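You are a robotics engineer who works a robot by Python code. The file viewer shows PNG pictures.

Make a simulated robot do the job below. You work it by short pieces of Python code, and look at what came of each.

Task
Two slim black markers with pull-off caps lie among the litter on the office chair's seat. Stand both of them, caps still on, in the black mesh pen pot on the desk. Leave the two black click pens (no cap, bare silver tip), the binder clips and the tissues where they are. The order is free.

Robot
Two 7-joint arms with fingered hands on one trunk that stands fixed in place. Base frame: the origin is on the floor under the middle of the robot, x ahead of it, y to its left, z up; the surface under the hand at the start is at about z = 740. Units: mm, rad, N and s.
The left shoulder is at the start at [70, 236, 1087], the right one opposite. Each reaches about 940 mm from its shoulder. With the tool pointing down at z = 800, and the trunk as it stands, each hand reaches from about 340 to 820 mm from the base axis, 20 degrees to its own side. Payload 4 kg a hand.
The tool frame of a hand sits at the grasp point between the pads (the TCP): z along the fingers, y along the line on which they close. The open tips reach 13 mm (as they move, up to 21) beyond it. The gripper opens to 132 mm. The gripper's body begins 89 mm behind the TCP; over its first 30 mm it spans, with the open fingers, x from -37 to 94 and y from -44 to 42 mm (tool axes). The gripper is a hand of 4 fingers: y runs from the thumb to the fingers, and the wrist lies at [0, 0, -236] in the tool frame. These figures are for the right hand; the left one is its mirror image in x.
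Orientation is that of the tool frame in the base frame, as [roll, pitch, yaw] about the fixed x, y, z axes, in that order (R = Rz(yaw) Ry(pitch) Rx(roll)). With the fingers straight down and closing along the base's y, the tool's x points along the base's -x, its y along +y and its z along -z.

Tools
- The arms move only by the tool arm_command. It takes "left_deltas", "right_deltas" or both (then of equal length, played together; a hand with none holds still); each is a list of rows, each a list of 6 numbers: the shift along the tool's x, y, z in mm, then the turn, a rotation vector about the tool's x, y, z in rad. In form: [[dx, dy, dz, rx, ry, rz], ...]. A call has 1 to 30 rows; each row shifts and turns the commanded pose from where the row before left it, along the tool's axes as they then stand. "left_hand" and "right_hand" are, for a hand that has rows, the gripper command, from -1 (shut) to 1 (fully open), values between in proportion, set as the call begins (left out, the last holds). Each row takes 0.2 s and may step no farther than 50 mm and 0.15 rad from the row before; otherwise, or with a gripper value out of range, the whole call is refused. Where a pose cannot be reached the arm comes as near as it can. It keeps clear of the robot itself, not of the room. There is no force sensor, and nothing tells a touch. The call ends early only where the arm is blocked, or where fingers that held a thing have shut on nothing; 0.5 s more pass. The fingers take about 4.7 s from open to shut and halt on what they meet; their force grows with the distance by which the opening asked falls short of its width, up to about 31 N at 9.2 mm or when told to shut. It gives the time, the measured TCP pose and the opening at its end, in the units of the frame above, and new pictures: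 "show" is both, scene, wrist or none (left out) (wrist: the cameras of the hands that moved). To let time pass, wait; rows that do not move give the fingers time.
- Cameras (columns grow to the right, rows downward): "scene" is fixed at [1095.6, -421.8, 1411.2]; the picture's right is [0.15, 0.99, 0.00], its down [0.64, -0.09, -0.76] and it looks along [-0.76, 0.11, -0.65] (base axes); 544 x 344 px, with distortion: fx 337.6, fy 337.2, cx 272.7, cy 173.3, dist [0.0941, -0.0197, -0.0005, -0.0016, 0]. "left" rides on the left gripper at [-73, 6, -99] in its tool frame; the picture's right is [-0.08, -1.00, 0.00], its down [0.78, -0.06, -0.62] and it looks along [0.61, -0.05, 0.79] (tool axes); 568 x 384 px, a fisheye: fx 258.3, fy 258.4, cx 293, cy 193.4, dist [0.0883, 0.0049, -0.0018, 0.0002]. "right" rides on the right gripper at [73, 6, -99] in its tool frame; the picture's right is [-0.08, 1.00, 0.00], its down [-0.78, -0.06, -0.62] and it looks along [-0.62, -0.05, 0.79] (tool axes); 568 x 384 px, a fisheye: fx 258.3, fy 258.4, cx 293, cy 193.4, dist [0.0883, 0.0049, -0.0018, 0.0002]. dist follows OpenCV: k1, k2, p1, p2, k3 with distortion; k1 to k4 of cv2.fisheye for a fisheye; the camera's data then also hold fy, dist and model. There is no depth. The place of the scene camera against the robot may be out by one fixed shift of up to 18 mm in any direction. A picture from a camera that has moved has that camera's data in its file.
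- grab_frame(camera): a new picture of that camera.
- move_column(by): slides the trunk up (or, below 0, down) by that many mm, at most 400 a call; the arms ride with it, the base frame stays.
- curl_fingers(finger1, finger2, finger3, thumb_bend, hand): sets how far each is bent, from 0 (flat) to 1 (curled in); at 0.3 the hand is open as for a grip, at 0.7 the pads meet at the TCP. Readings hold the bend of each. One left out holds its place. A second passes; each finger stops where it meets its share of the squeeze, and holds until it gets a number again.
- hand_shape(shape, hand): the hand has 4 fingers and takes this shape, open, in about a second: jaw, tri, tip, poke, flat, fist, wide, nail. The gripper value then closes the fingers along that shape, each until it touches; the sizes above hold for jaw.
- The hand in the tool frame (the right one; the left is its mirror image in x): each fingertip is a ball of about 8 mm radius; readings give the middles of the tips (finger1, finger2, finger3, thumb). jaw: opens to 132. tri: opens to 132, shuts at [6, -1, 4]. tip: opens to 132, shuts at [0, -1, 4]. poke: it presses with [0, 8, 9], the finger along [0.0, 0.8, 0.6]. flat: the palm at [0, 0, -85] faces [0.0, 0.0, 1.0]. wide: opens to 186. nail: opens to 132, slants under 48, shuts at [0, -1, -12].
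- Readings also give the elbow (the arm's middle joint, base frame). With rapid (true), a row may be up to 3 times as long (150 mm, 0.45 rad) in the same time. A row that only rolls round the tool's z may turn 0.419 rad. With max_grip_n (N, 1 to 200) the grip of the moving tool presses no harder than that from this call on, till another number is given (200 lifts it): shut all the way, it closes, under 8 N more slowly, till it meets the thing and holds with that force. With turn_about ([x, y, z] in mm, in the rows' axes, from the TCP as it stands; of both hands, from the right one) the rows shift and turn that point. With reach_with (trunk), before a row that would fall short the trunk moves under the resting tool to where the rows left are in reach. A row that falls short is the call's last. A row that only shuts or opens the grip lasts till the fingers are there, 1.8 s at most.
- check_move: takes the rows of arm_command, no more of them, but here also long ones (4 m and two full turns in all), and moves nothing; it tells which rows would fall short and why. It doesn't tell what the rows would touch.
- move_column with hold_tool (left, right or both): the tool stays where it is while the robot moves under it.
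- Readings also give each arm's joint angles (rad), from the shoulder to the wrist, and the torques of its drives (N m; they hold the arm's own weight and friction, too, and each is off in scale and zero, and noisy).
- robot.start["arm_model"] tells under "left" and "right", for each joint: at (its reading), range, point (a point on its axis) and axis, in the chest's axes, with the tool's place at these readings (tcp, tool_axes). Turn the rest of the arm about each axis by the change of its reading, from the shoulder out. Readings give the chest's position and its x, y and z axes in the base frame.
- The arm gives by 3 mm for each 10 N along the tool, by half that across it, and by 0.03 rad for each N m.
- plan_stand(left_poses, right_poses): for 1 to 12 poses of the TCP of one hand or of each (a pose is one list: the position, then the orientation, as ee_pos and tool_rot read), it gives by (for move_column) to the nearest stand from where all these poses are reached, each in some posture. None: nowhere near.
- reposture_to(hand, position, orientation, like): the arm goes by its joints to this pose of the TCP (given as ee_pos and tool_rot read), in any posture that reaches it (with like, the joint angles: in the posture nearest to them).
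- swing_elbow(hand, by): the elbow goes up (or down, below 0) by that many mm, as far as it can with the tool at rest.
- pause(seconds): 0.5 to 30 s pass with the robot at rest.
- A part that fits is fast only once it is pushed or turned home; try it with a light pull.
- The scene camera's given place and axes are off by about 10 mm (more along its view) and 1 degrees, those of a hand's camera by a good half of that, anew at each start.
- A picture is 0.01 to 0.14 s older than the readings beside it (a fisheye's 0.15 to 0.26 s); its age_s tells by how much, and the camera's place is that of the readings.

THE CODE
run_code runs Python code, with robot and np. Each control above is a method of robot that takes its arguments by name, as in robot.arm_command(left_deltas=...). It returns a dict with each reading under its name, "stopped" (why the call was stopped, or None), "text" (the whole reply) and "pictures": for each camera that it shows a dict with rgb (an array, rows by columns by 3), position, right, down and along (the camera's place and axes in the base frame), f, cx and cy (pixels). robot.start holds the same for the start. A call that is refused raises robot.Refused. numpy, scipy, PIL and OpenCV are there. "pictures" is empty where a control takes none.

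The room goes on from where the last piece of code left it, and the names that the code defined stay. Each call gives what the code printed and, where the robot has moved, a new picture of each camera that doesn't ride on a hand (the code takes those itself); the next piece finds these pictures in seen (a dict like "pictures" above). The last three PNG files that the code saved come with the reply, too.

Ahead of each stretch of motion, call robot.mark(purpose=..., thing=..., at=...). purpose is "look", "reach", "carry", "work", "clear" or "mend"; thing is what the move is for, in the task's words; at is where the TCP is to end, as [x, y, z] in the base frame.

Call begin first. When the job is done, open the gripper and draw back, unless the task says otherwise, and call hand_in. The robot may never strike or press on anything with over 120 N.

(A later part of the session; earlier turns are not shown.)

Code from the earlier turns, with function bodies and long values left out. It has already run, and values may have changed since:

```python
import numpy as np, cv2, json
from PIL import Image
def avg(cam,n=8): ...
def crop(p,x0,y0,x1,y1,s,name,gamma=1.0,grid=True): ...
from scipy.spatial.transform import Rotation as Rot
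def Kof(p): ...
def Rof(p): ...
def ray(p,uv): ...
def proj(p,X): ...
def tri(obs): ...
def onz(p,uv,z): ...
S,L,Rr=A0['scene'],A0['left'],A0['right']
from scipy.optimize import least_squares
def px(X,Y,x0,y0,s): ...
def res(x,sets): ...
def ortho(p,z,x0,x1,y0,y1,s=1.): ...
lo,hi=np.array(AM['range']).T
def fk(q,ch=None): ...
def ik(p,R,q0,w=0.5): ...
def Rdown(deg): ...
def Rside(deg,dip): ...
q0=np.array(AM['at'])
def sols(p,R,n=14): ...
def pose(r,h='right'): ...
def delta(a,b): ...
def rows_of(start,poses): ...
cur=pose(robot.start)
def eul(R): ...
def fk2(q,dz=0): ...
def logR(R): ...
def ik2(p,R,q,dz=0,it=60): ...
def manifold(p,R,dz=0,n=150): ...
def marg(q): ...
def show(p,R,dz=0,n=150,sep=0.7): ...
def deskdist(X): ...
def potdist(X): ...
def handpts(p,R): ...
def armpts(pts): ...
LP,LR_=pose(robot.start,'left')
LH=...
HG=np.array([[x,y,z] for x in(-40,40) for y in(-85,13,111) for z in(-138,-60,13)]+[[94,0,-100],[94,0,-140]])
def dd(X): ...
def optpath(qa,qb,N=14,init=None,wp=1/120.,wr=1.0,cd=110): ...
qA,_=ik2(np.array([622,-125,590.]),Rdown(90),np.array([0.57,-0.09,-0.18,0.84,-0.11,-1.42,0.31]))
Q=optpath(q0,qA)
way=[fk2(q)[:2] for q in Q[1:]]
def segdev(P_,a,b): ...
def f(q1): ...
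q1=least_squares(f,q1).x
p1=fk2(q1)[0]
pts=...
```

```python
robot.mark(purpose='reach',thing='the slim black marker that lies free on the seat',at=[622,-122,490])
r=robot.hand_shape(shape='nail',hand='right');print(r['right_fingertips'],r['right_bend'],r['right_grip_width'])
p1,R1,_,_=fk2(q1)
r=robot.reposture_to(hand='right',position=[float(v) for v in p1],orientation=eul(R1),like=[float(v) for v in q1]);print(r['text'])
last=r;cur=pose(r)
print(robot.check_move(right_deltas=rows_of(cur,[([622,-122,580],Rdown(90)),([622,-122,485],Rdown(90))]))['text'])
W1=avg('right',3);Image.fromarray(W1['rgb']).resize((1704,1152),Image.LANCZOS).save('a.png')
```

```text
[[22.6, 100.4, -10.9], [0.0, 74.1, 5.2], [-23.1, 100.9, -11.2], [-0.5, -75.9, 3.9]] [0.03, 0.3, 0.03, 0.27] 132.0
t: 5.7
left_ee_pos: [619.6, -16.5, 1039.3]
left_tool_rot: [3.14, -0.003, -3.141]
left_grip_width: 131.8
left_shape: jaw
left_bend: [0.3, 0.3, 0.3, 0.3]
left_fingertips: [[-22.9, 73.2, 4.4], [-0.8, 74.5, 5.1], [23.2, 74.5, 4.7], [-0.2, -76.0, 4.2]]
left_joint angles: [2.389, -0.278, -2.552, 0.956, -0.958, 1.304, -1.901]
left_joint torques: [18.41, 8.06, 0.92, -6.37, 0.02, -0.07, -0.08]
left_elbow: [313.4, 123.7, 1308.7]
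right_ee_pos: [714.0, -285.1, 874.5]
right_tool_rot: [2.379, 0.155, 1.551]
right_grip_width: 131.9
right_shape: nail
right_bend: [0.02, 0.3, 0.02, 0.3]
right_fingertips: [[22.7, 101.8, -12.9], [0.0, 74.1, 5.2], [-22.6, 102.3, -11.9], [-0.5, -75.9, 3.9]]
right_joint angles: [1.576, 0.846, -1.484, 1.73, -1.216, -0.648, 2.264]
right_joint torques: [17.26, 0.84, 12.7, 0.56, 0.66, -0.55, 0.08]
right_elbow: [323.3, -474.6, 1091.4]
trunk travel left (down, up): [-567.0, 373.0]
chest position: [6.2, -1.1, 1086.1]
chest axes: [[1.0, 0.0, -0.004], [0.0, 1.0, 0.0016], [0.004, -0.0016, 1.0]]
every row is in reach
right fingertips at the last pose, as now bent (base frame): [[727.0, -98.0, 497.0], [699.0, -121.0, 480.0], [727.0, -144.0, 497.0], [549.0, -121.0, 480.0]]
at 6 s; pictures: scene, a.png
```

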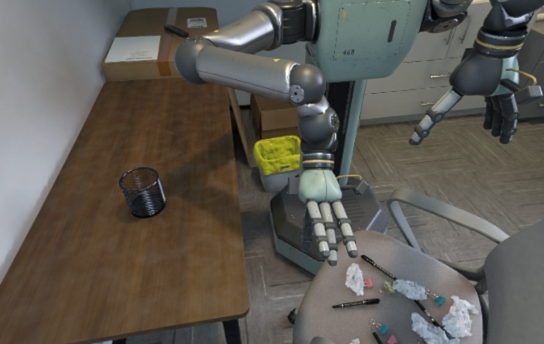

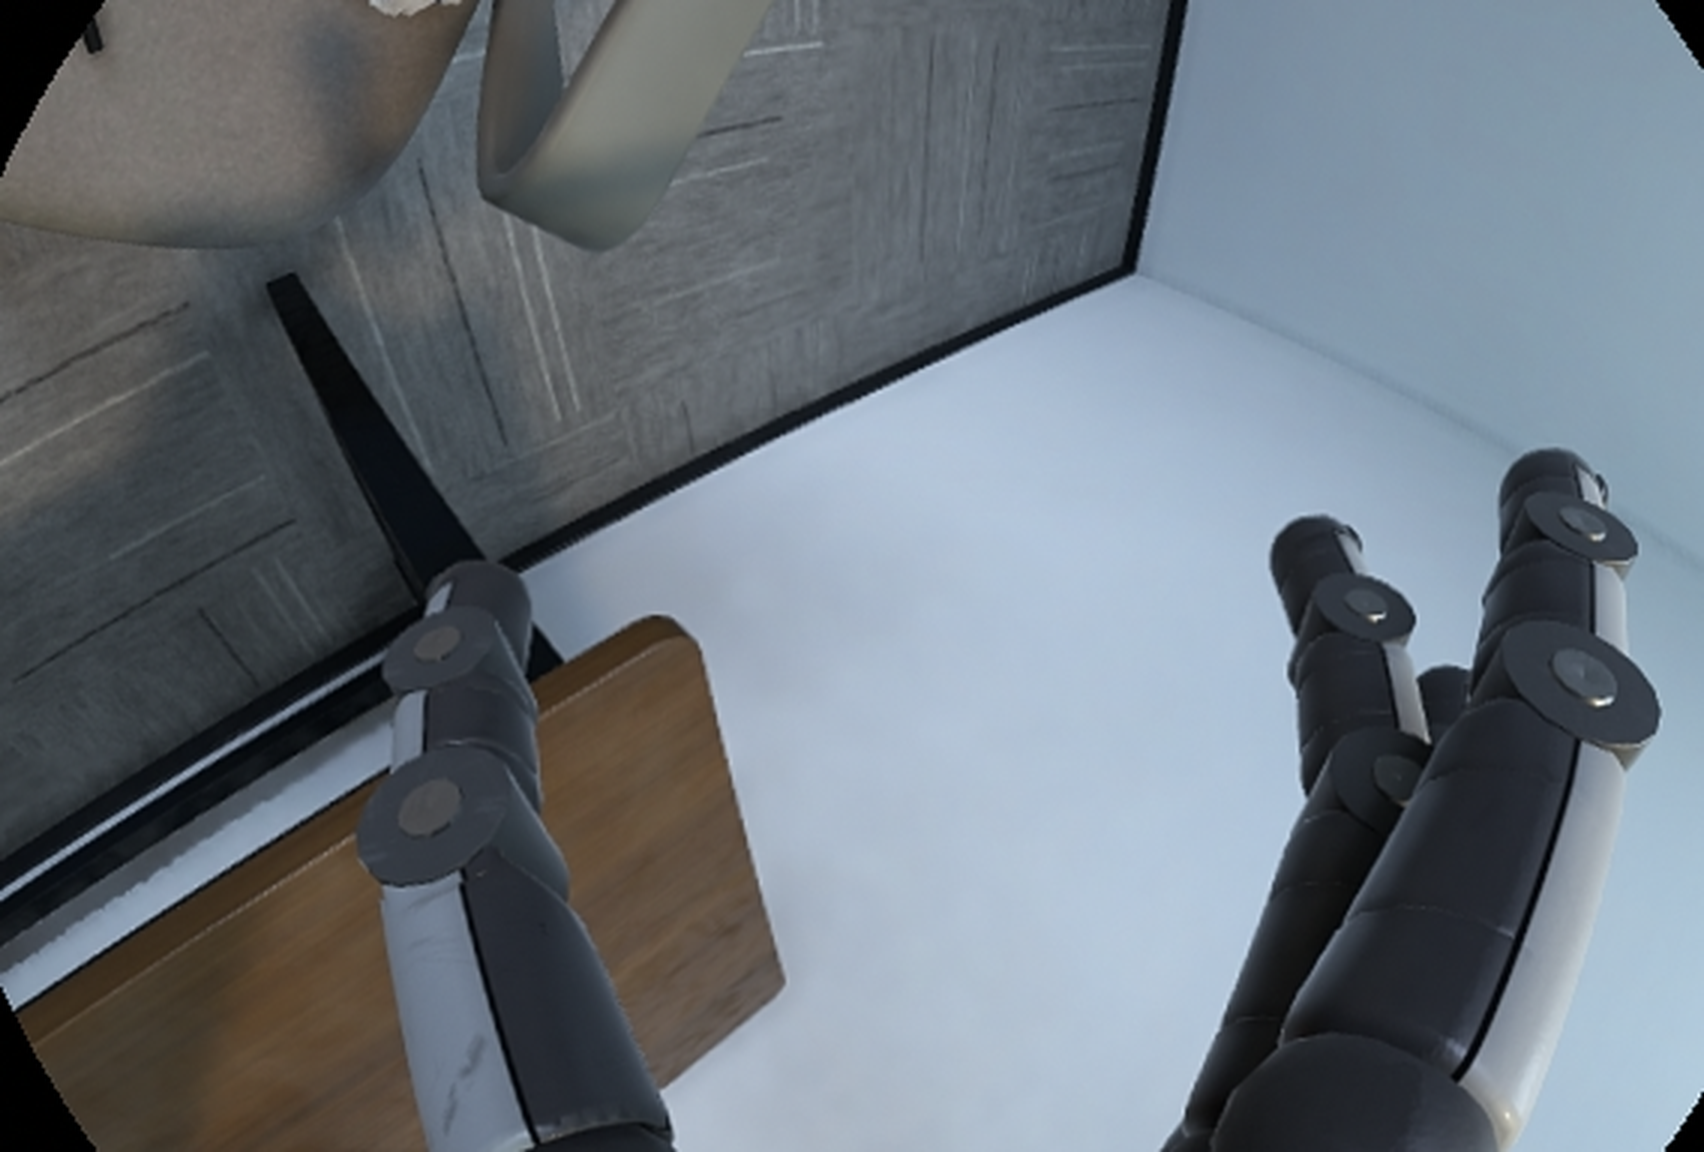

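```python
CH=np.array(last['chest position']);CA=Rot.from_matrix(np.array(last['chest axes']).T).as_matrix()
def chk(way):
    t=robot.check_move(right_deltas=rows_of(cur,way))['text'];return t.split('\n')[0][:230]
for nm,g,yaw in [('A90',[622,-122],90),('A270',[622,-145],270),('B217',[522,-14],217),('B37',[522,-14],37)]:
    base=[([660,-200,720],Rdown(180 if yaw>180 else 90)),(g+[580],Rdown(yaw)),(g+[478],Rdown(yaw)),(g+[580],Rdown(yaw))]
    print(nm,chk(base))
    for az in (-110,-80,-50):
        print('    ',az,chk(base+[([600,-300,880],Rside(az+50,45)),([413,-655,960],Rside(az,20)),([413,-655,860],Rside(az,20))]))
Image.fromarray(np.hstack([ortho(p,486,400,850,-260,160,2) for p in (L,Rr)])).save('a.png')
```

```text
A90 every row is in reach
     -110 right hand would fall short: row 5, 6, 7 (row 5: joint 5, 7 at its end (1 is at the shoulder); short by 251.0 mm and 1.92 rad; another posture of the arm reaches the last pose; with reach_with the robot looks for a place from whic
     -80 right hand would fall short: row 5, 6, 7 (row 5: joint 5, 7 at its end (1 is at the shoulder); short by 220.0 mm and 1.379 rad; another posture of the arm reaches the last pose; with reach_with the robot looks for a place from whi
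     -50 right hand would fall short: row 5, 6, 7 (row 5: joint 5, 7 at its end (1 is at the shoulder); short by 162.0 mm and 0.803 rad; another posture of the arm reaches the last pose; with reach_with the robot looks for a place from whi
A270 every row is in reach
     -110 right hand would fall short: row 6, 7 (row 6: joint 3, 5 at its end (1 is at the shoulder); short by 313.0 mm and 0.75 rad; another posture of the arm reaches the last pose; with reach_with the robot looks for a place from which t
     -80 right hand would fall short: row 6, 7 (row 6: joint 3, 5 at its end (1 is at the shoulder); short by 265.0 mm and 0.628 rad; another posture of the arm reaches the last pose; with reach_with the robot looks for a place from which 
     -50 every row is in reach
B217 every row is in reach
     -110 right hand would fall short: row 6, 7 (row 6: joint 3, 5 at its end (1 is at the shoulder); short by 310.0 mm and 0.75 rad; another posture of the arm reaches the last pose; with reach_with the robot looks for a place from which t
     -80 right hand would fall short: row 6, 7 (row 6: joint 3, 5 at its end (1 is at the shoulder); short by 265.0 mm and 0.628 rad; another posture of the arm reaches the last pose; with reach_with the robot looks for a place from which 
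     -50 every row is in reach
B37 right hand would fall short: row 2, 3, 4 (row 2: joint 5, 7 at its end (1 is at the shoulder); short by 103.0 mm and 0.349 rad; another posture of the arm reaches the last pose; with reach_with the robot looks for a place from whi
     -110 right hand would fall short: row 2, 3, 4, 5, 6, 7 (row 2: joint 5, 7 at its end (1 is at the shoulder); short by 103.0 mm and 0.349 rad; another posture of the arm reaches the last pose; with reach_with the robot looks for a place
     -80 right hand would fall short: row 2, 3, 4, 5, 6, 7 (row 2: joint 5, 7 at its end (1 is at the shoulder); short by 103.0 mm and 0.349 rad; another posture of the arm reaches the last pose; with reach_with the robot looks for a place
     -50 right hand would fall short: row 2, 3, 4, 5, 6, 7 (row 2: joint 5, 7 at its end (1 is at the shoulder); short by 103.0 mm and 0.349 rad; another posture of the arm reaches the last pose; with reach_with the robot looks for a place
at 6 s; pictures: scene, a.png
```

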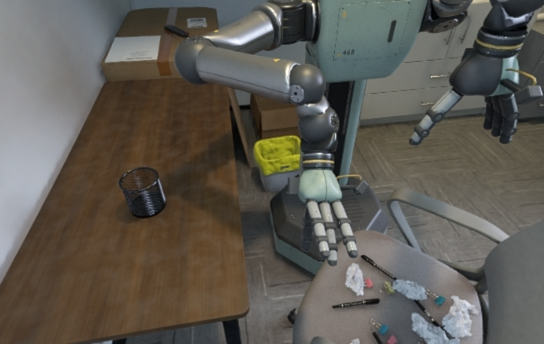

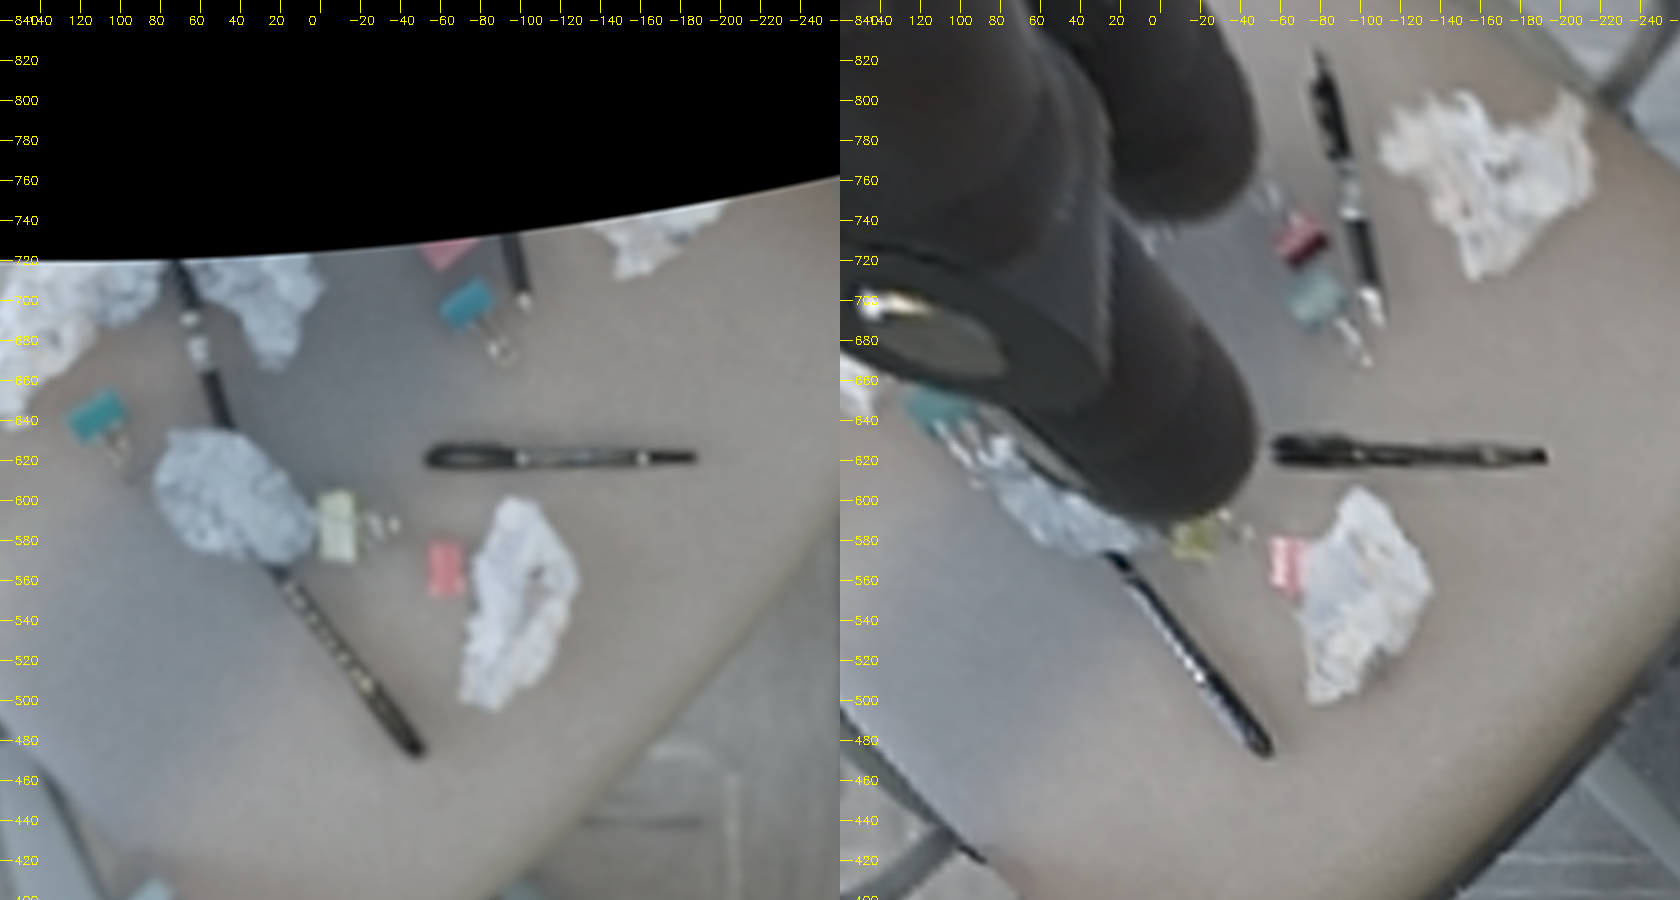

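```python
from scipy.spatial.transform import RotationSpline
from scipy.interpolate import CubicSpline, PchipInterpolator
def smooth(start,way,vp=42.,vr=0.14,ramp=2,nmin=2):
    W=[start]+[(np.array(p,float),R) for p,R in way]
    t=np.r_[0,np.cumsum([max(np.linalg.norm(b[0]-a[0])/vp,np.linalg.norm(logR(a[1].T@b[1]))/vr,1e-3) for a,b in zip(W,W[1:])])]
    ps=PchipInterpolator(t,[w[0] for w in W]);rs=RotationSpline(t,Rot.from_matrix([w[1] for w in W]))
    u=np.linspace(0,t[-1],600);Pp=ps(u);Rs=rs(u)
    c=np.r_[0,np.cumsum(np.maximum(np.linalg.norm(np.diff(Pp,axis=0),axis=1)/vp,(Rs[:-1].inv()*Rs[1:]).magnitude()/vr))]
    n=nmin
    while True:
        w=np.minimum(1,np.minimum(np.arange(1,n+1),np.arange(n,0,-1))/(ramp+0.5))
        if w.sum()>=c[-1]: break
        n+=1
    uu=np.interp(np.cumsum(w)/w.sum()*c[-1],c,u)
    return [(ps(x),rs(x).as_matrix()) for x in uu]
def rep(r):
    print('t',r['t'],'stopped',r['stopped'],'\n pos',r['right_ee_pos'],'rot',r['right_tool_rot'],'w',r['right_grip_width'],'\n q',r['right_joint angles'],'elbow',r['right_elbow'],'chest',r['chest position'],'\n tips',r['right_fingertips'],'\n tq',r['right_joint torques'])
def run(poses,**kw):
    global last,cur
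    rows=rows_of(cur,poses)
    for i in range(0,len(rows),30):
        last=robot.arm_command(right_deltas=rows[i:i+30],**kw)
        if last['stopped']: break
    cur=pose(last);rep(last);return last
def big(p,name,g=0.8):
    crop(p,0,0,p['rgb'].shape[1],p['rgb'].shape[0],3,name,g,False)
Rmid=Rot.from_rotvec([0,-0.35,0]).as_matrix()@Rdown(180)
path=smooth(cur,[([660,-205,715],Rmid),([622,-143,550],Rdown(270))])
print(len(path),chk(path))
arm2=np.linspace([790,-260,680],[1000,-90,680],20)
print([ (dd(handpts(*w)).min().round(),np.linalg.norm(handpts(*w)[:,None]-LH[None],axis=2).min().round(),np.linalg.norm(handpts(*w)[:,None]-arm2[None],axis=2).min().round()) for w in path[::3]])
print('far armrest tip',tri([(W1,(600/3,245/3)),(Rr,(1068/3,660/3))]),tri([(W1,(487/3,195/3)),(Rr,(1100/3,605/3))]))
```

```text
25 every row is in reach
[(np.float64(103.0), np.float64(108.0), np.float64(176.0)), (np.float64(88.0), np.float64(80.0), np.float64(163.0)), (np.float64(85.0), np.float64(98.0), np.float64(137.0)), (np.float64(99.0), np.float64(127.0), np.float64(111.0)), (np.float64(123.0), np.float64(181.0), np.float64(91.0)), (np.float64(133.0), np.float64(227.0), np.float64(71.0)), (np.float64(154.0), np.float64(266.0), np.float64(98.0)), (np.float64(164.0), np.float64(305.0), np.float64(106.0)), (np.float64(175.0), np.float64(338.0), np.float64(113.0))]
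far armrest tip (array([ 785.4, -317.2,  635.5]), [3.8, 3.8]) (array([ 747.2, -286.5,  608.1]), [1.6, 1.6])
at 6 s; pictures: scene
```

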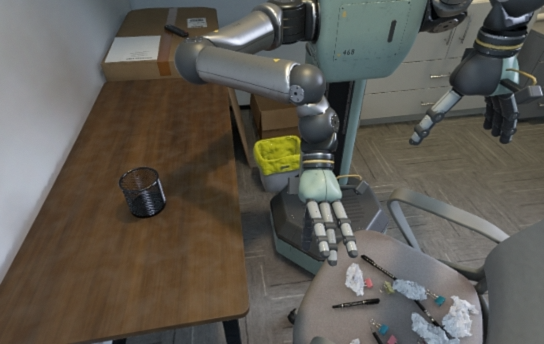

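```python
arm2=np.vstack([np.linspace([750,-285,640],[980,-90,680],20),np.linspace([750,-285,620],[800,-220,480],6),[[785,-317,640],[770,-260,675]]])
path=smooth(cur,[([635,-200,715],Rmid),([622,-143,550],Rdown(270))])
print(len(path),chk(path),min(np.linalg.norm(handpts(*w)[:,None]-arm2[None],axis=2).min() for w in path))
r=run(path,right_hand=-0.65)
W2=avg('right',4);big(W2,'a.png')
```

```text
25 every row is in reach 69.88875008837174
t 11.8 stopped None 
 pos [625.6, -142.7, 550.1] rot [-3.133, 0.005, -1.568] w 22.2 
 q [1.41, 0.171, -2.166, 0.935, -0.953, 0.209, -0.688] elbow [407.4, -267.1, 1013.8] chest [5.2, 0.2, 1086.1] 
 tips [[22.7, 100.9, -11.0], [0.6, 18.4, -11.4], [-23.6, 101.5, -11.0], [-0.3, -21.5, -11.9]] 
 tq [20.28, 0.29, 6.86, -1.04, 0.05, -0.03, -0.05]
at 12 s; pictures: scene, a.png
```

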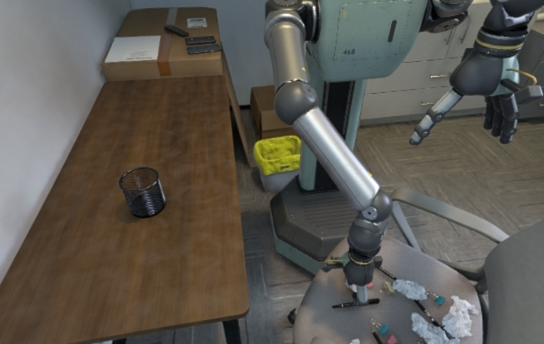

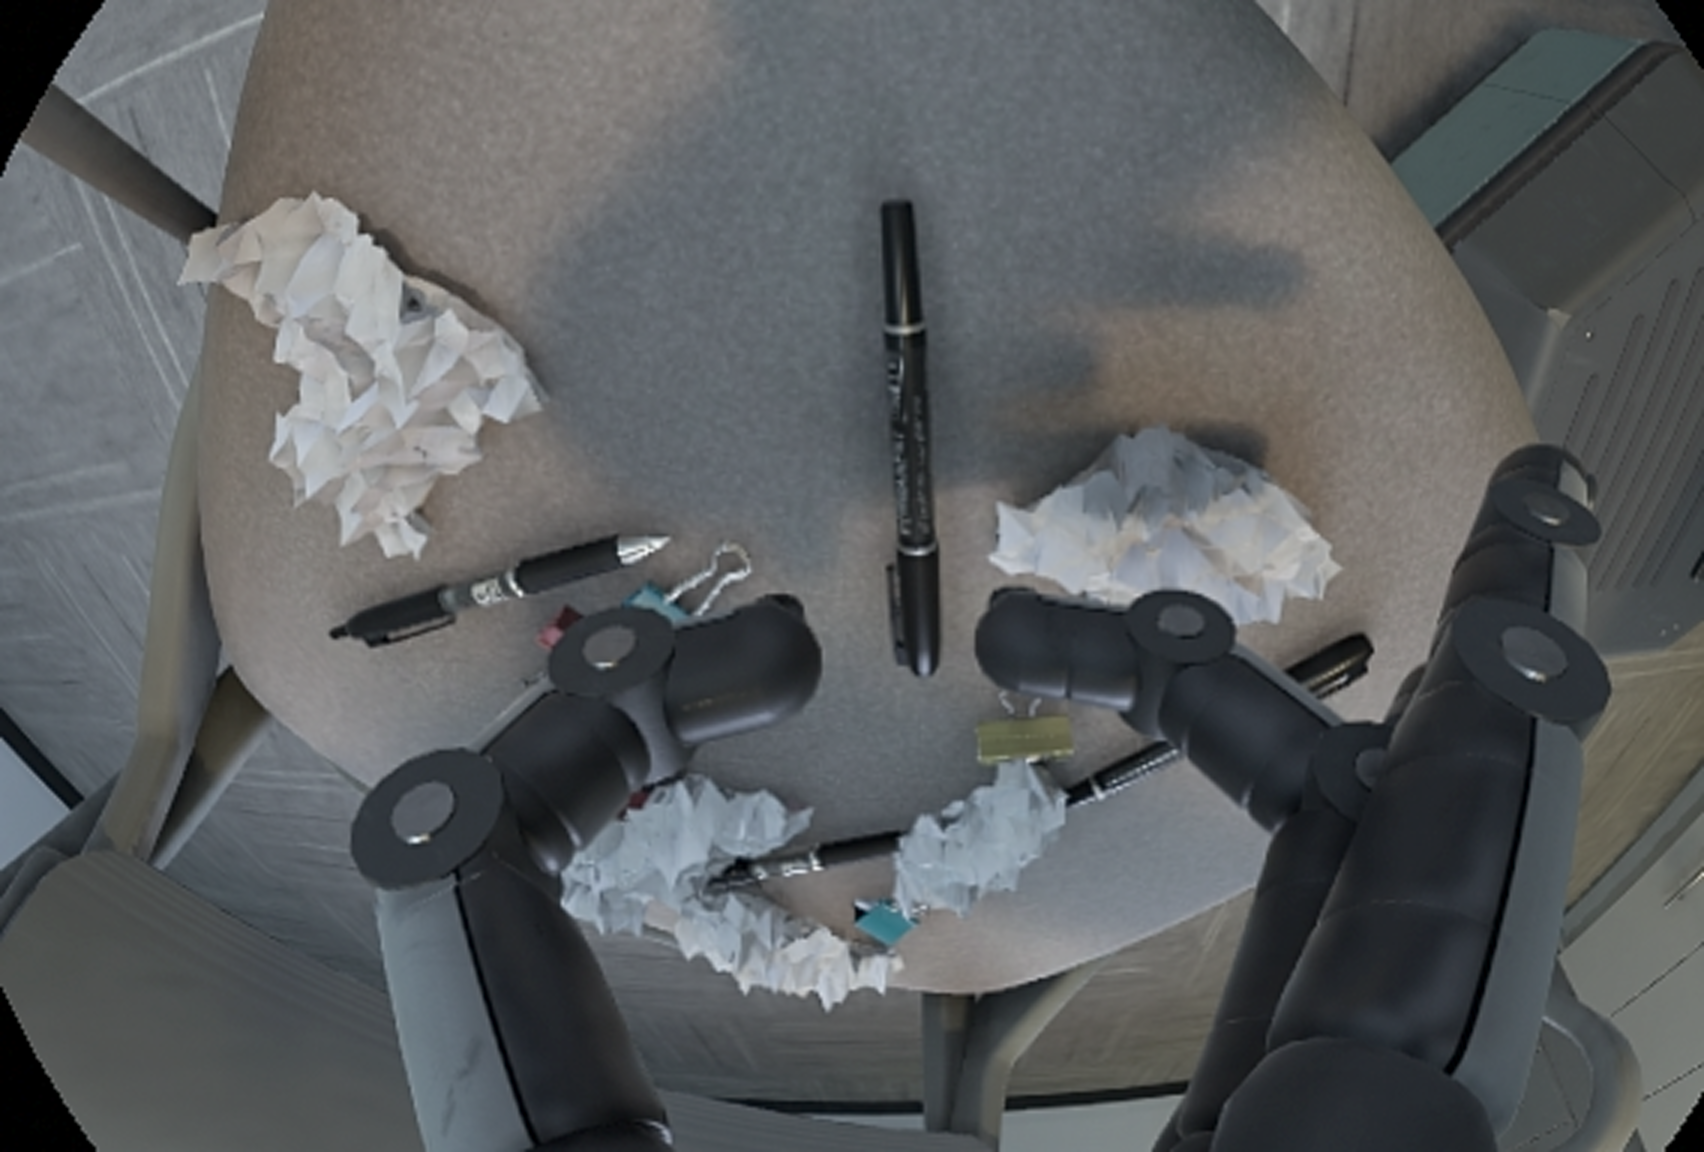

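```python
def b3(X,Y): return (X/3-0.5,Y/3-0.5)
w={'A thin':b3(897,203),'A cap':b3(923,674),'A ring thin':b3(905,331),'A ring cap':b3(917,550),'B cap':b3(1370,650),'B ring thin':b3(1094,787)}
for k,uv in w.items():
    v=pts[k];print(k,'W+R',tri([(W2,uv),(Rr,v[2])]),'W+L',tri([(W2,uv),(L,v[1])]),'all',tri([(W2,uv),(L,v[1]),(Rr,v[2])])[0],[onz(W2,uv,z) for z in (482,488)])
print('thin W1+W2',tri([(W2,w['A thin']),(W1,b3(96,52))]))
print('tissue edge',[onz(W2,b3(*q),z) for q in [(1150,428),(1000,503),(1265,470),(1335,565)] for z in (485,500)])
print({k:W2[k] for k in ('position','right','down','along')})
tp=np.array(last['right_fingertips'])@cur[1].T+cur[0];print(proj(W2,tp)*3+1.5)
crop(W2,225,160,385,260,10,'a.png',0.6)
crop(W2,270,55,340,235,6,'b.png',0.6)
L2=avg('left',4);S2=avg('scene',4);crop(S2,310,240,440,344,9,'c.png',0.7)
```

```text
Traceback (most recent call last):
  File "code16", line 5, in <module>
    v=pts[k];print(k,'W+R',tri([(W2,uv),(Rr,v[2])]),'W+L',tri([(W2,uv),(L,v[1])]),'all',tri([(W2,uv),(L,v[1]),(Rr,v[2])])[0],[onz(W2,uv,z) for z in (482,488)])
      ~~~^^^
IndexError: only integers, slices (`:`), ellipsis (`...`), numpy.newaxis (`None`) and integer or boolean arrays are valid indices
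at 12 s; pictures: none, as the robot has not moved
```

```python
FE={'A thin':[(331.5,306.5),(365,53.4),(390.5,142.5)],
'A cap':[(379.3,300.3),(308.3,47),(431.5,141.8)],
'A ring thin':[(342,304.8),(354,52),(399.2,142.3)],
'A ring cap':[(363.3,301.5),(329.2,48.7),(418.8,142)],
'B cap':[(361,255.3),(302.5,105.5),(441.3,95)],
'B ring cap':[(374.2,264),(292.5,91.2),(449,108.5)],
'B ring thin':[(392.8,276.3),(278.3,71),(455.3,123.5)]}
for k,uv in w.items():
    v=FE[k];print(k,'W+R',tri([(W2,uv),(Rr,v[2])]),'W+L',tri([(W2,uv),(L,v[1])]),'all',tri([(W2,uv),(L,v[1]),(Rr,v[2])])[0],[onz(W2,uv,z) for z in (482,488)])
print('thin W1+W2',tri([(W2,w['A thin']),(W1,b3(96,52))]))
print('tissue edge',[onz(W2,b3(*q),z) for q in [(1150,428),(1000,503),(1265,470),(1335,565)] for z in (485,500)])
print({k:W2[k] for k in ('position','right','down','along')})
tp=np.array(last['right_fingertips'])@cur[1].T+cur[0];print(proj(W2,tp)*3+1.5)
crop(W2,225,160,385,260,10,'a.png',0.6)
crop(W2,270,55,340,235,6,'b.png',0.6)
L2=avg('left',4);S2=avg('scene',4);crop(S2,310,240,440,344,9,'c.png',0.7)
```

```text
A thin W+R (array([ 619.1, -189.9,  488.7]), [4.4, 4.4]) W+L (array([ 619.8, -186.6,  490.4]), [2.4, 2.4]) all [ 620.5 -188.8  485.2] [array([ 617.5, -184.5,  482. ]), array([ 617.5, -185.6,  488. ])]
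A cap W+R (array([619. , -60.1, 492.6]), [1.0, 1.0]) W+L (array([619.3, -51.5, 482.7]), [0.7, 0.7]) all [620.8 -53.4 485.4] [array([618.6, -50.6, 482. ]), array([618.6, -56.7, 488. ])]
A ring thin W+R (array([ 618.1, -164.4,  493.6]), [3.6, 3.6]) W+L (array([ 619.7, -159.8,  490.2]), [2.0, 2.0]) all [ 620.2 -161.6  487.2] [array([ 617.7, -156.3,  482. ]), array([ 617.7, -158.5,  488. ])]
A ring cap W+R (array([ 618.4, -104.4,  493.9]), [0.7, 0.7]) W+L (array([ 619.9, -100.5,  486.9]), [1.7, 1.7]) all [ 620.4 -100.9  488.6] [array([618.2, -96.6, 482. ]), array([ 618.2, -100.9,  488. ])]
B cap W+R (array([473.7, -50.1, 482.5]), [1.8, 1.8]) W+L (array([473.9, -50.7, 485.3]), [1.7, 1.7]) all [473.2 -51.1 483.7] [array([472.9, -47.2, 482. ]), array([478.2, -53.4, 488. ])]
B ring thin W+R (array([560.7,  14.9, 482.4]), [2.5, 2.5]) W+L (array([557.3,  16. , 479.3]), [1.5, 1.5]) all [559.3  15.  483.1] [array([559.9,  11.9, 482. ]), array([561.9,   3.6, 488. ])]
thin W1+W2 (array([ 620.4, -191.6,  513.2]), [3.2, 3.2])
tissue edge [array([ 561.1, -130.7,  485. ]), array([ 566.3, -138.7,  500. ]), array([ 597. , -111.7,  485. ]), array([ 598.8, -121.4,  500. ]), array([ 528.9, -117.9,  485. ]), array([ 537.1, -127. ,  500. ]), array([499.6, -85.8, 485. ]), array([510.5, -97.9, 500. ])]
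{'position': array([ 617.2, -216.2,  646.3]), 'right': array([-1.  ,  0.08, -0.01]), 'down': array([0.06, 0.78, 0.62]), 'along': array([ 0.05,  0.62, -0.78])}
[[1533.87  451.88]
 [ 994.23  607.12]
 [1437.84  675.85]
 [ 722.77  630.71]]
at 12 s; pictures: a.png, b.png, c.png
```

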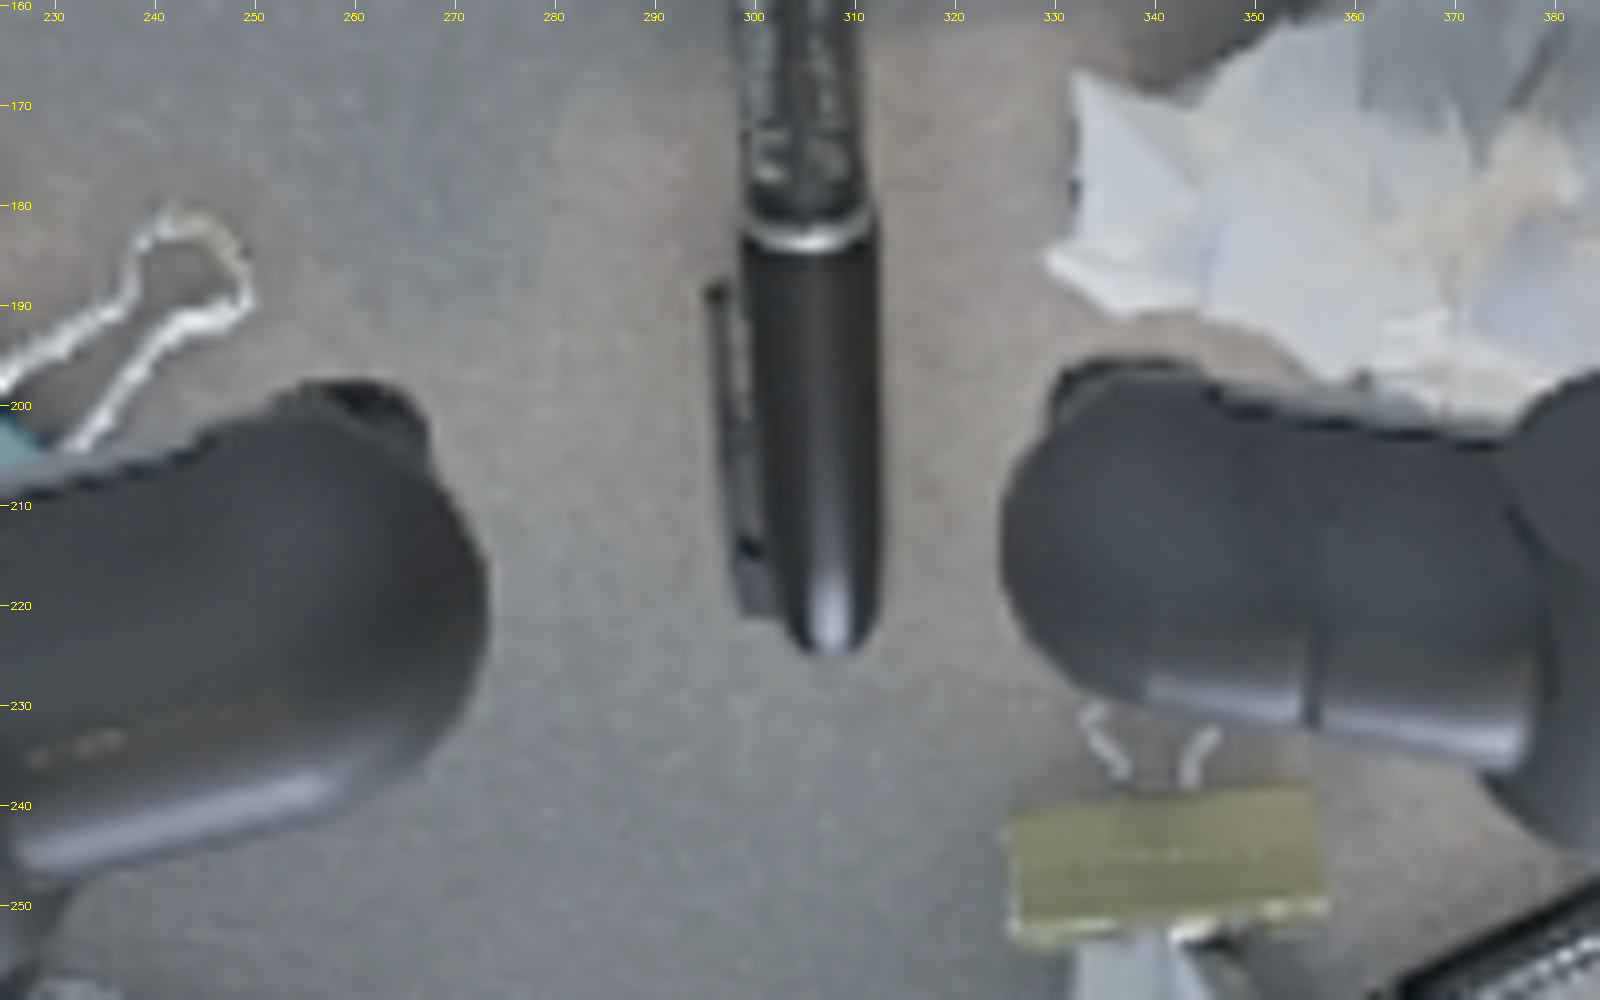

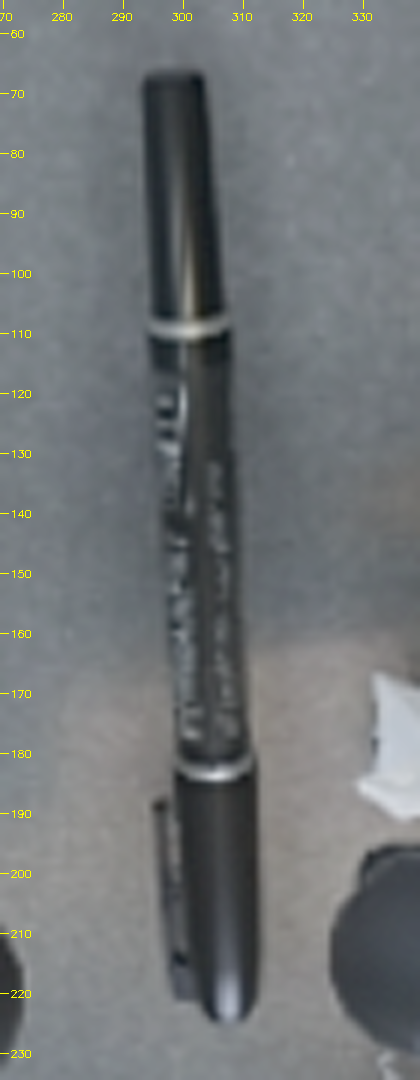

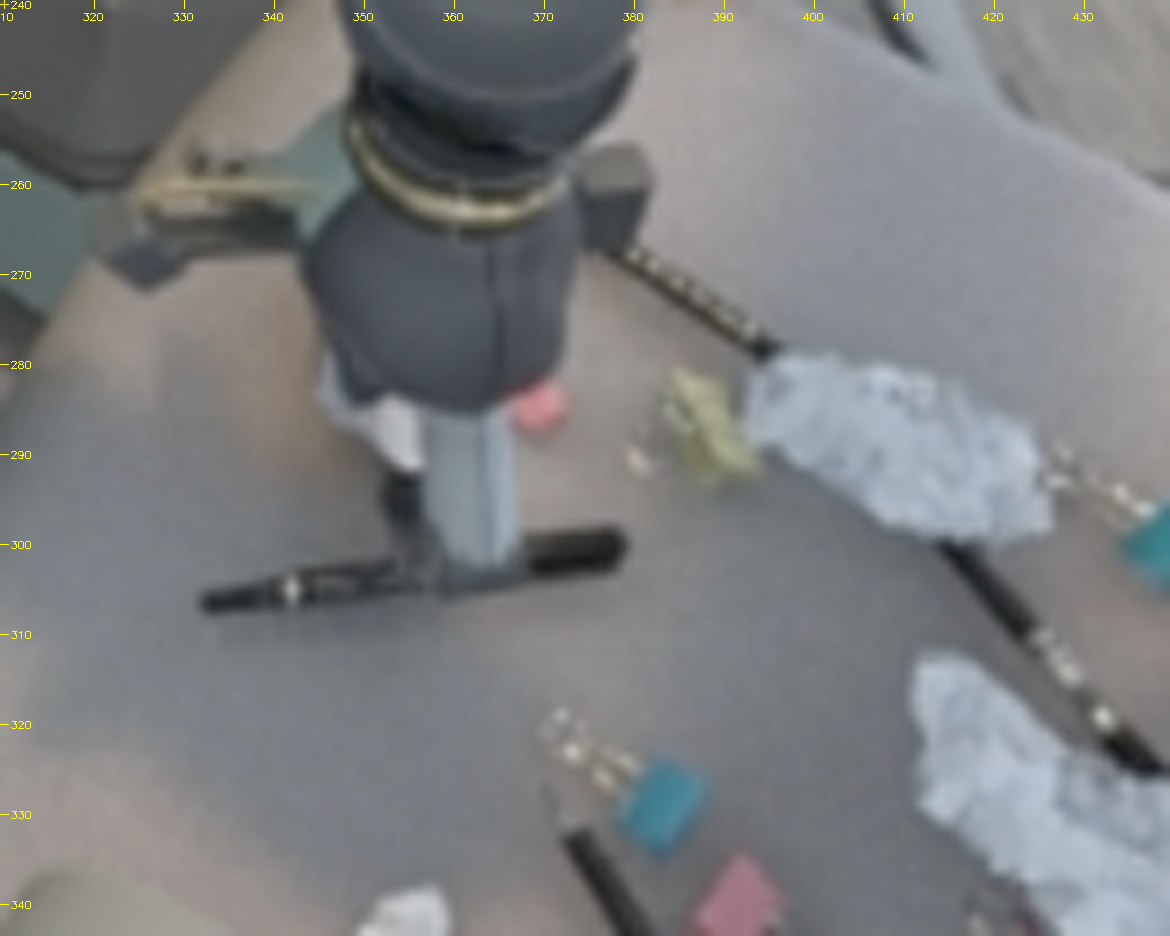

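```python
def ontool(p,ps,uv,axis=0,val=0):
    o,d=ray(p,uv);o=ps[1].T@(o-ps[0]);d=ps[1].T@d;return o+d*(val-o[axis])/d[axis]
print('gap edges in tool',ontool(W2,cur,(273.5,219)),ontool(W2,cur,(324.8,214)))
ygap=(ontool(W2,cur,(273.5,219))[1]+ontool(W2,cur,(324.8,214))[1])/2;print(ygap)
P2=cur
r=run(smooth(cur,[([617.8+ygap,-149,502],Rdown(270.3))],vp=20))
W3=avg('right',4);P3=cur;big(W3,'a.png');crop(W3,265,60,345,290,5,'b.png',0.6)
```

```text
gap edges in tool [  0.    -6.18 -19.32] [  0.    15.1  -18.18]
4.4595915647509266
t 13.2 stopped None 
 pos [621.9, -148.4, 500.2] rot [3.136, -0.002, -1.568] w 22.2 
 q [1.3, 0.096, -2.217, 0.74, -0.901, 0.265, -0.744] elbow [399.5, -242.8, 974.3] chest [5.2, 0.3, 1086.1] 
 tips [[22.7, 100.9, -11.0], [0.6, 18.4, -11.4], [-23.6, 101.5, -11.0], [-0.3, -21.5, -11.9]] 
 tq [20.14, -0.15, 5.56, -1.16, 0.05, -0.07, 0.02]
at 13 s; pictures: scene, a.png, b.png
```

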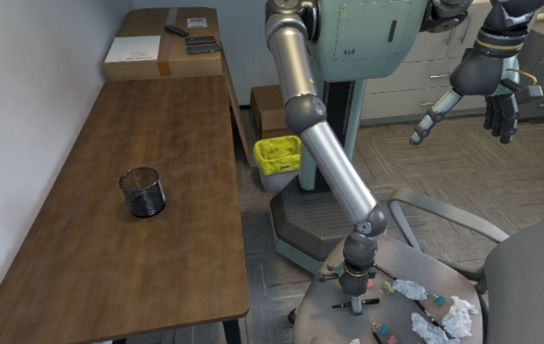

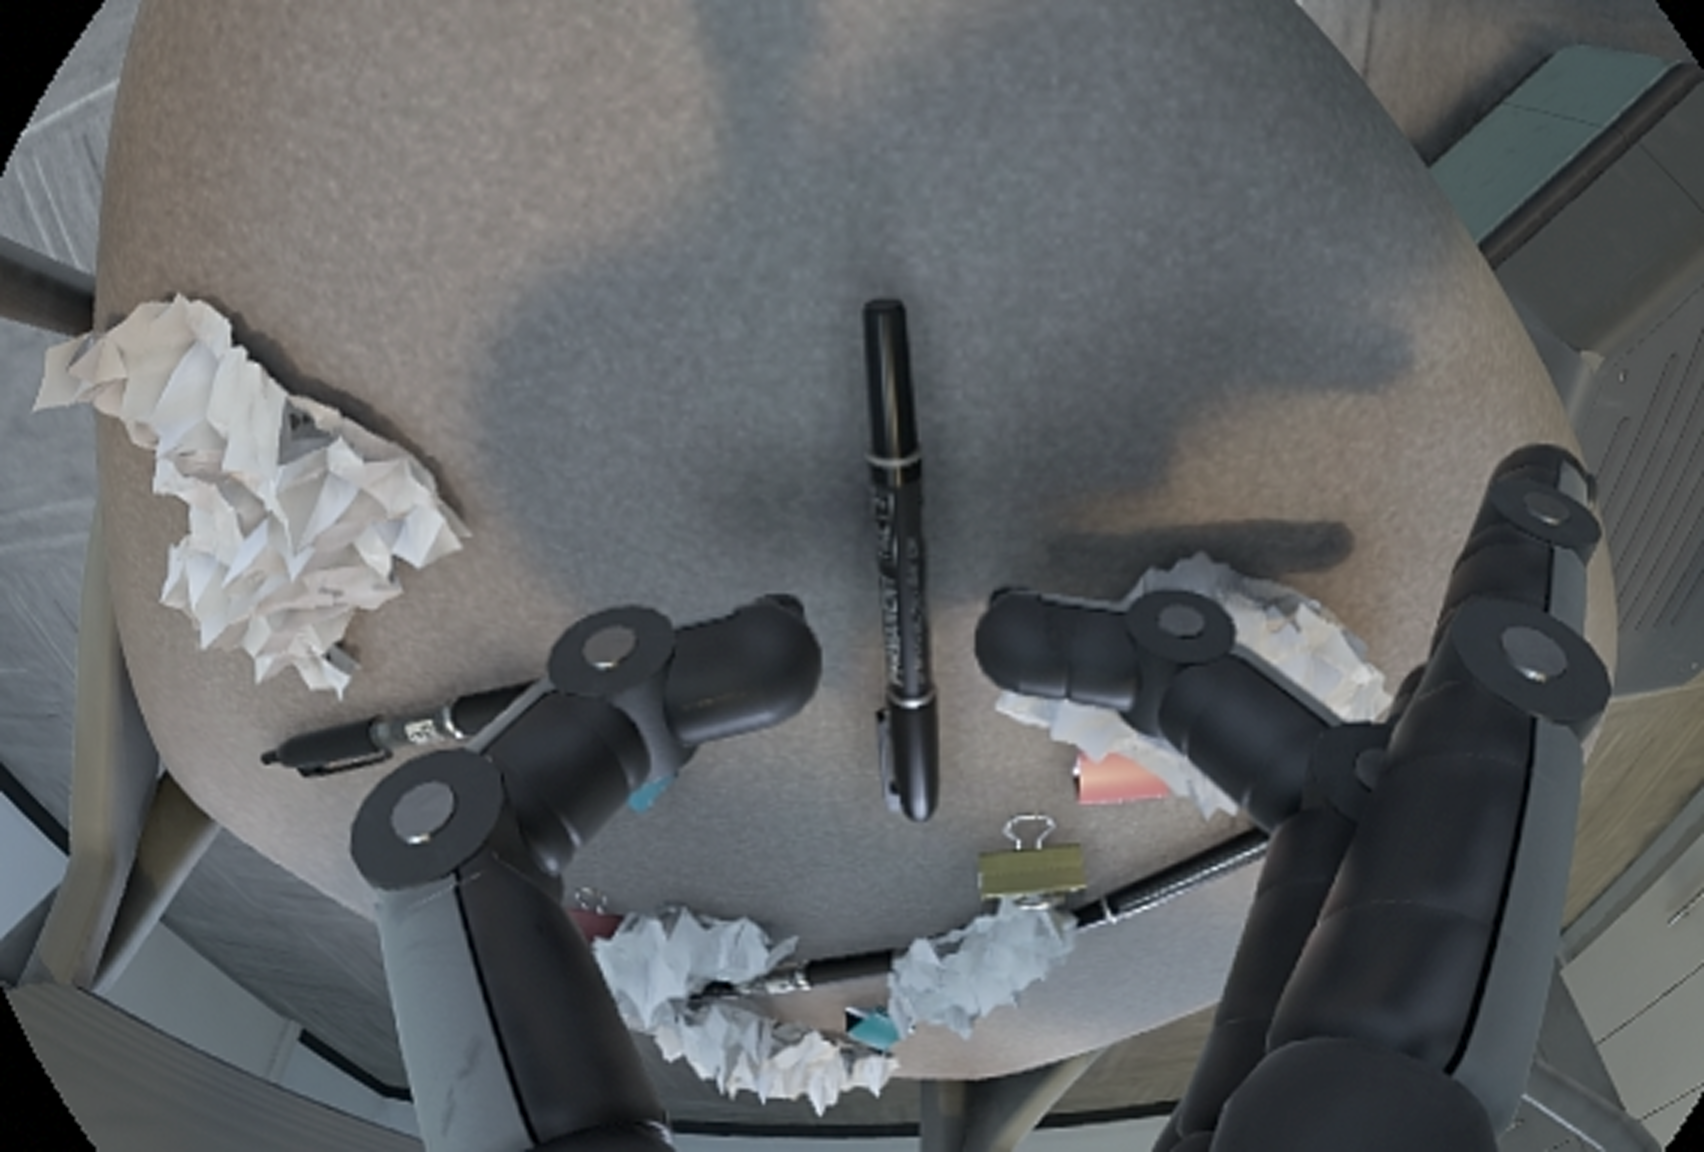

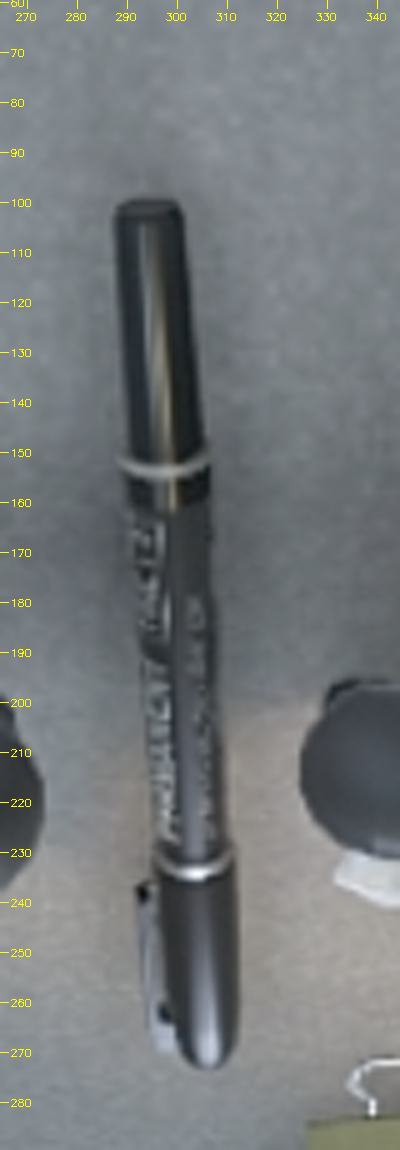

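```python
crop(W1,120,165,200,235,10,'a.png',0.6);crop(W1,405,135,550,250,8,'b.png',0.6)
def feats(a,b,mask=None):
    s=cv2.SIFT_create(4000,contrastThreshold=0.01);g=lambda p:cv2.resize(cv2.cvtColor(p['rgb'],cv2.COLOR_RGB2GRAY),None,fx=2,fy=2,interpolation=cv2.INTER_CUBIC)
    k1,d1=s.detectAndCompute(g(a),None);k2,d2=s.detectAndCompute(g(b),None)
    out=[]
    for m,n in cv2.BFMatcher().knnMatch(d1,d2,k=2):
        if m.distance<0.75*n.distance:
            u=(np.array(k1[m.queryIdx].pt)+0.25)/2-0.5;v=(np.array(k2[m.trainIdx].pt)+0.25)/2-0.5
            if np.linalg.norm(u-v)>4: out.append((u,v))
    return out
M23=[(u,v) for u,v in feats(W2,W3) if tri([(W2,u),(W3,v)])[1][0]<1.5]
X=np.array([tri([(W2,u),(W3,v)])[0] for u,v in M23]);print(len(X))
sel=(np.abs(X[:,0]-620)<110)&(np.abs(X[:,1]+160)<60);print(X[sel][np.argsort(X[sel][:,0])][::2])
print('ring thin',tri([(W2,(301.2,109.5)),(W3,(297.5,153.8))]),'ring cap',tri([(W2,(305.5,183.5)),(W3,(303.2,234))]))
```

```text
257
[[ 513.  -145.7  465. ]
 [ 530.2 -143.9  466.3]
 [ 564.  -214.   464.7]
 [ 568.4 -212.9  464.9]
 [ 568.7 -186.6  469.3]
 [ 573.9 -191.   469.5]
 [ 586.1 -215.4  470.4]
 [ 587.6 -181.6  472.6]
 [ 602.1 -174.9  475.5]
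 [ 605.9 -172.7  474. ]
 [ 609.2 -191.5  478.6]
 [ 610.6 -201.8  483.6]
 [ 615.2 -153.7  481.2]
 [ 619.3 -199.9  481.2]
 [ 621.1 -203.4  485. ]
 [ 631.6 -189.5  478.4]
 [ 632.3 -199.1  482. ]
 [ 646.  -189.1  477. ]
 [ 654.2 -176.   474.8]
 [ 654.2 -176.   474.9]
 [ 666.1 -160.4  473.5]
 [ 675.7 -212.2  476.2]
 [ 677.6 -210.9  474.9]
 [ 678.5 -197.3  474.3]
 [ 679.  -219.8  474.4]
 [ 682.4 -210.9  474.1]
 [ 683.4 -206.   473.9]
 [ 687.  -209.3  473.8]
 [ 694.3 -177.9  473.2]
 [ 695.2 -202.1  472.8]
 [ 700.5 -212.2  472.1]
 [ 703.2 -200.3  471.9]
 [ 708.3 -148.6  478.3]
 [ 708.7 -182.4  472.3]
 [ 710.2 -183.7  472. ]
 [ 711.3 -217.3  471.4]
 [ 716.3 -145.6  483.1]
 [ 719.5 -210.   471.9]
 [ 721.2 -194.6  471.5]
 [ 722.6 -148.4  481.6]
 [ 725.  -185.7  471.5]
 [ 725.8 -204.2  471. ]
 [ 726.7 -181.9  471.7]
 [ 727.4 -177.5  478. ]
 [ 728.7 -194.1  470.7]
 [ 729.8 -160.1  484.4]]
ring thin (array([ 618.1, -156.9,  482.7]), [0.4, 0.4]) ring cap (array([618.4, -94.9, 480.6]), [0.4, 0.4])
at 13 s; pictures: a.png, b.png
```

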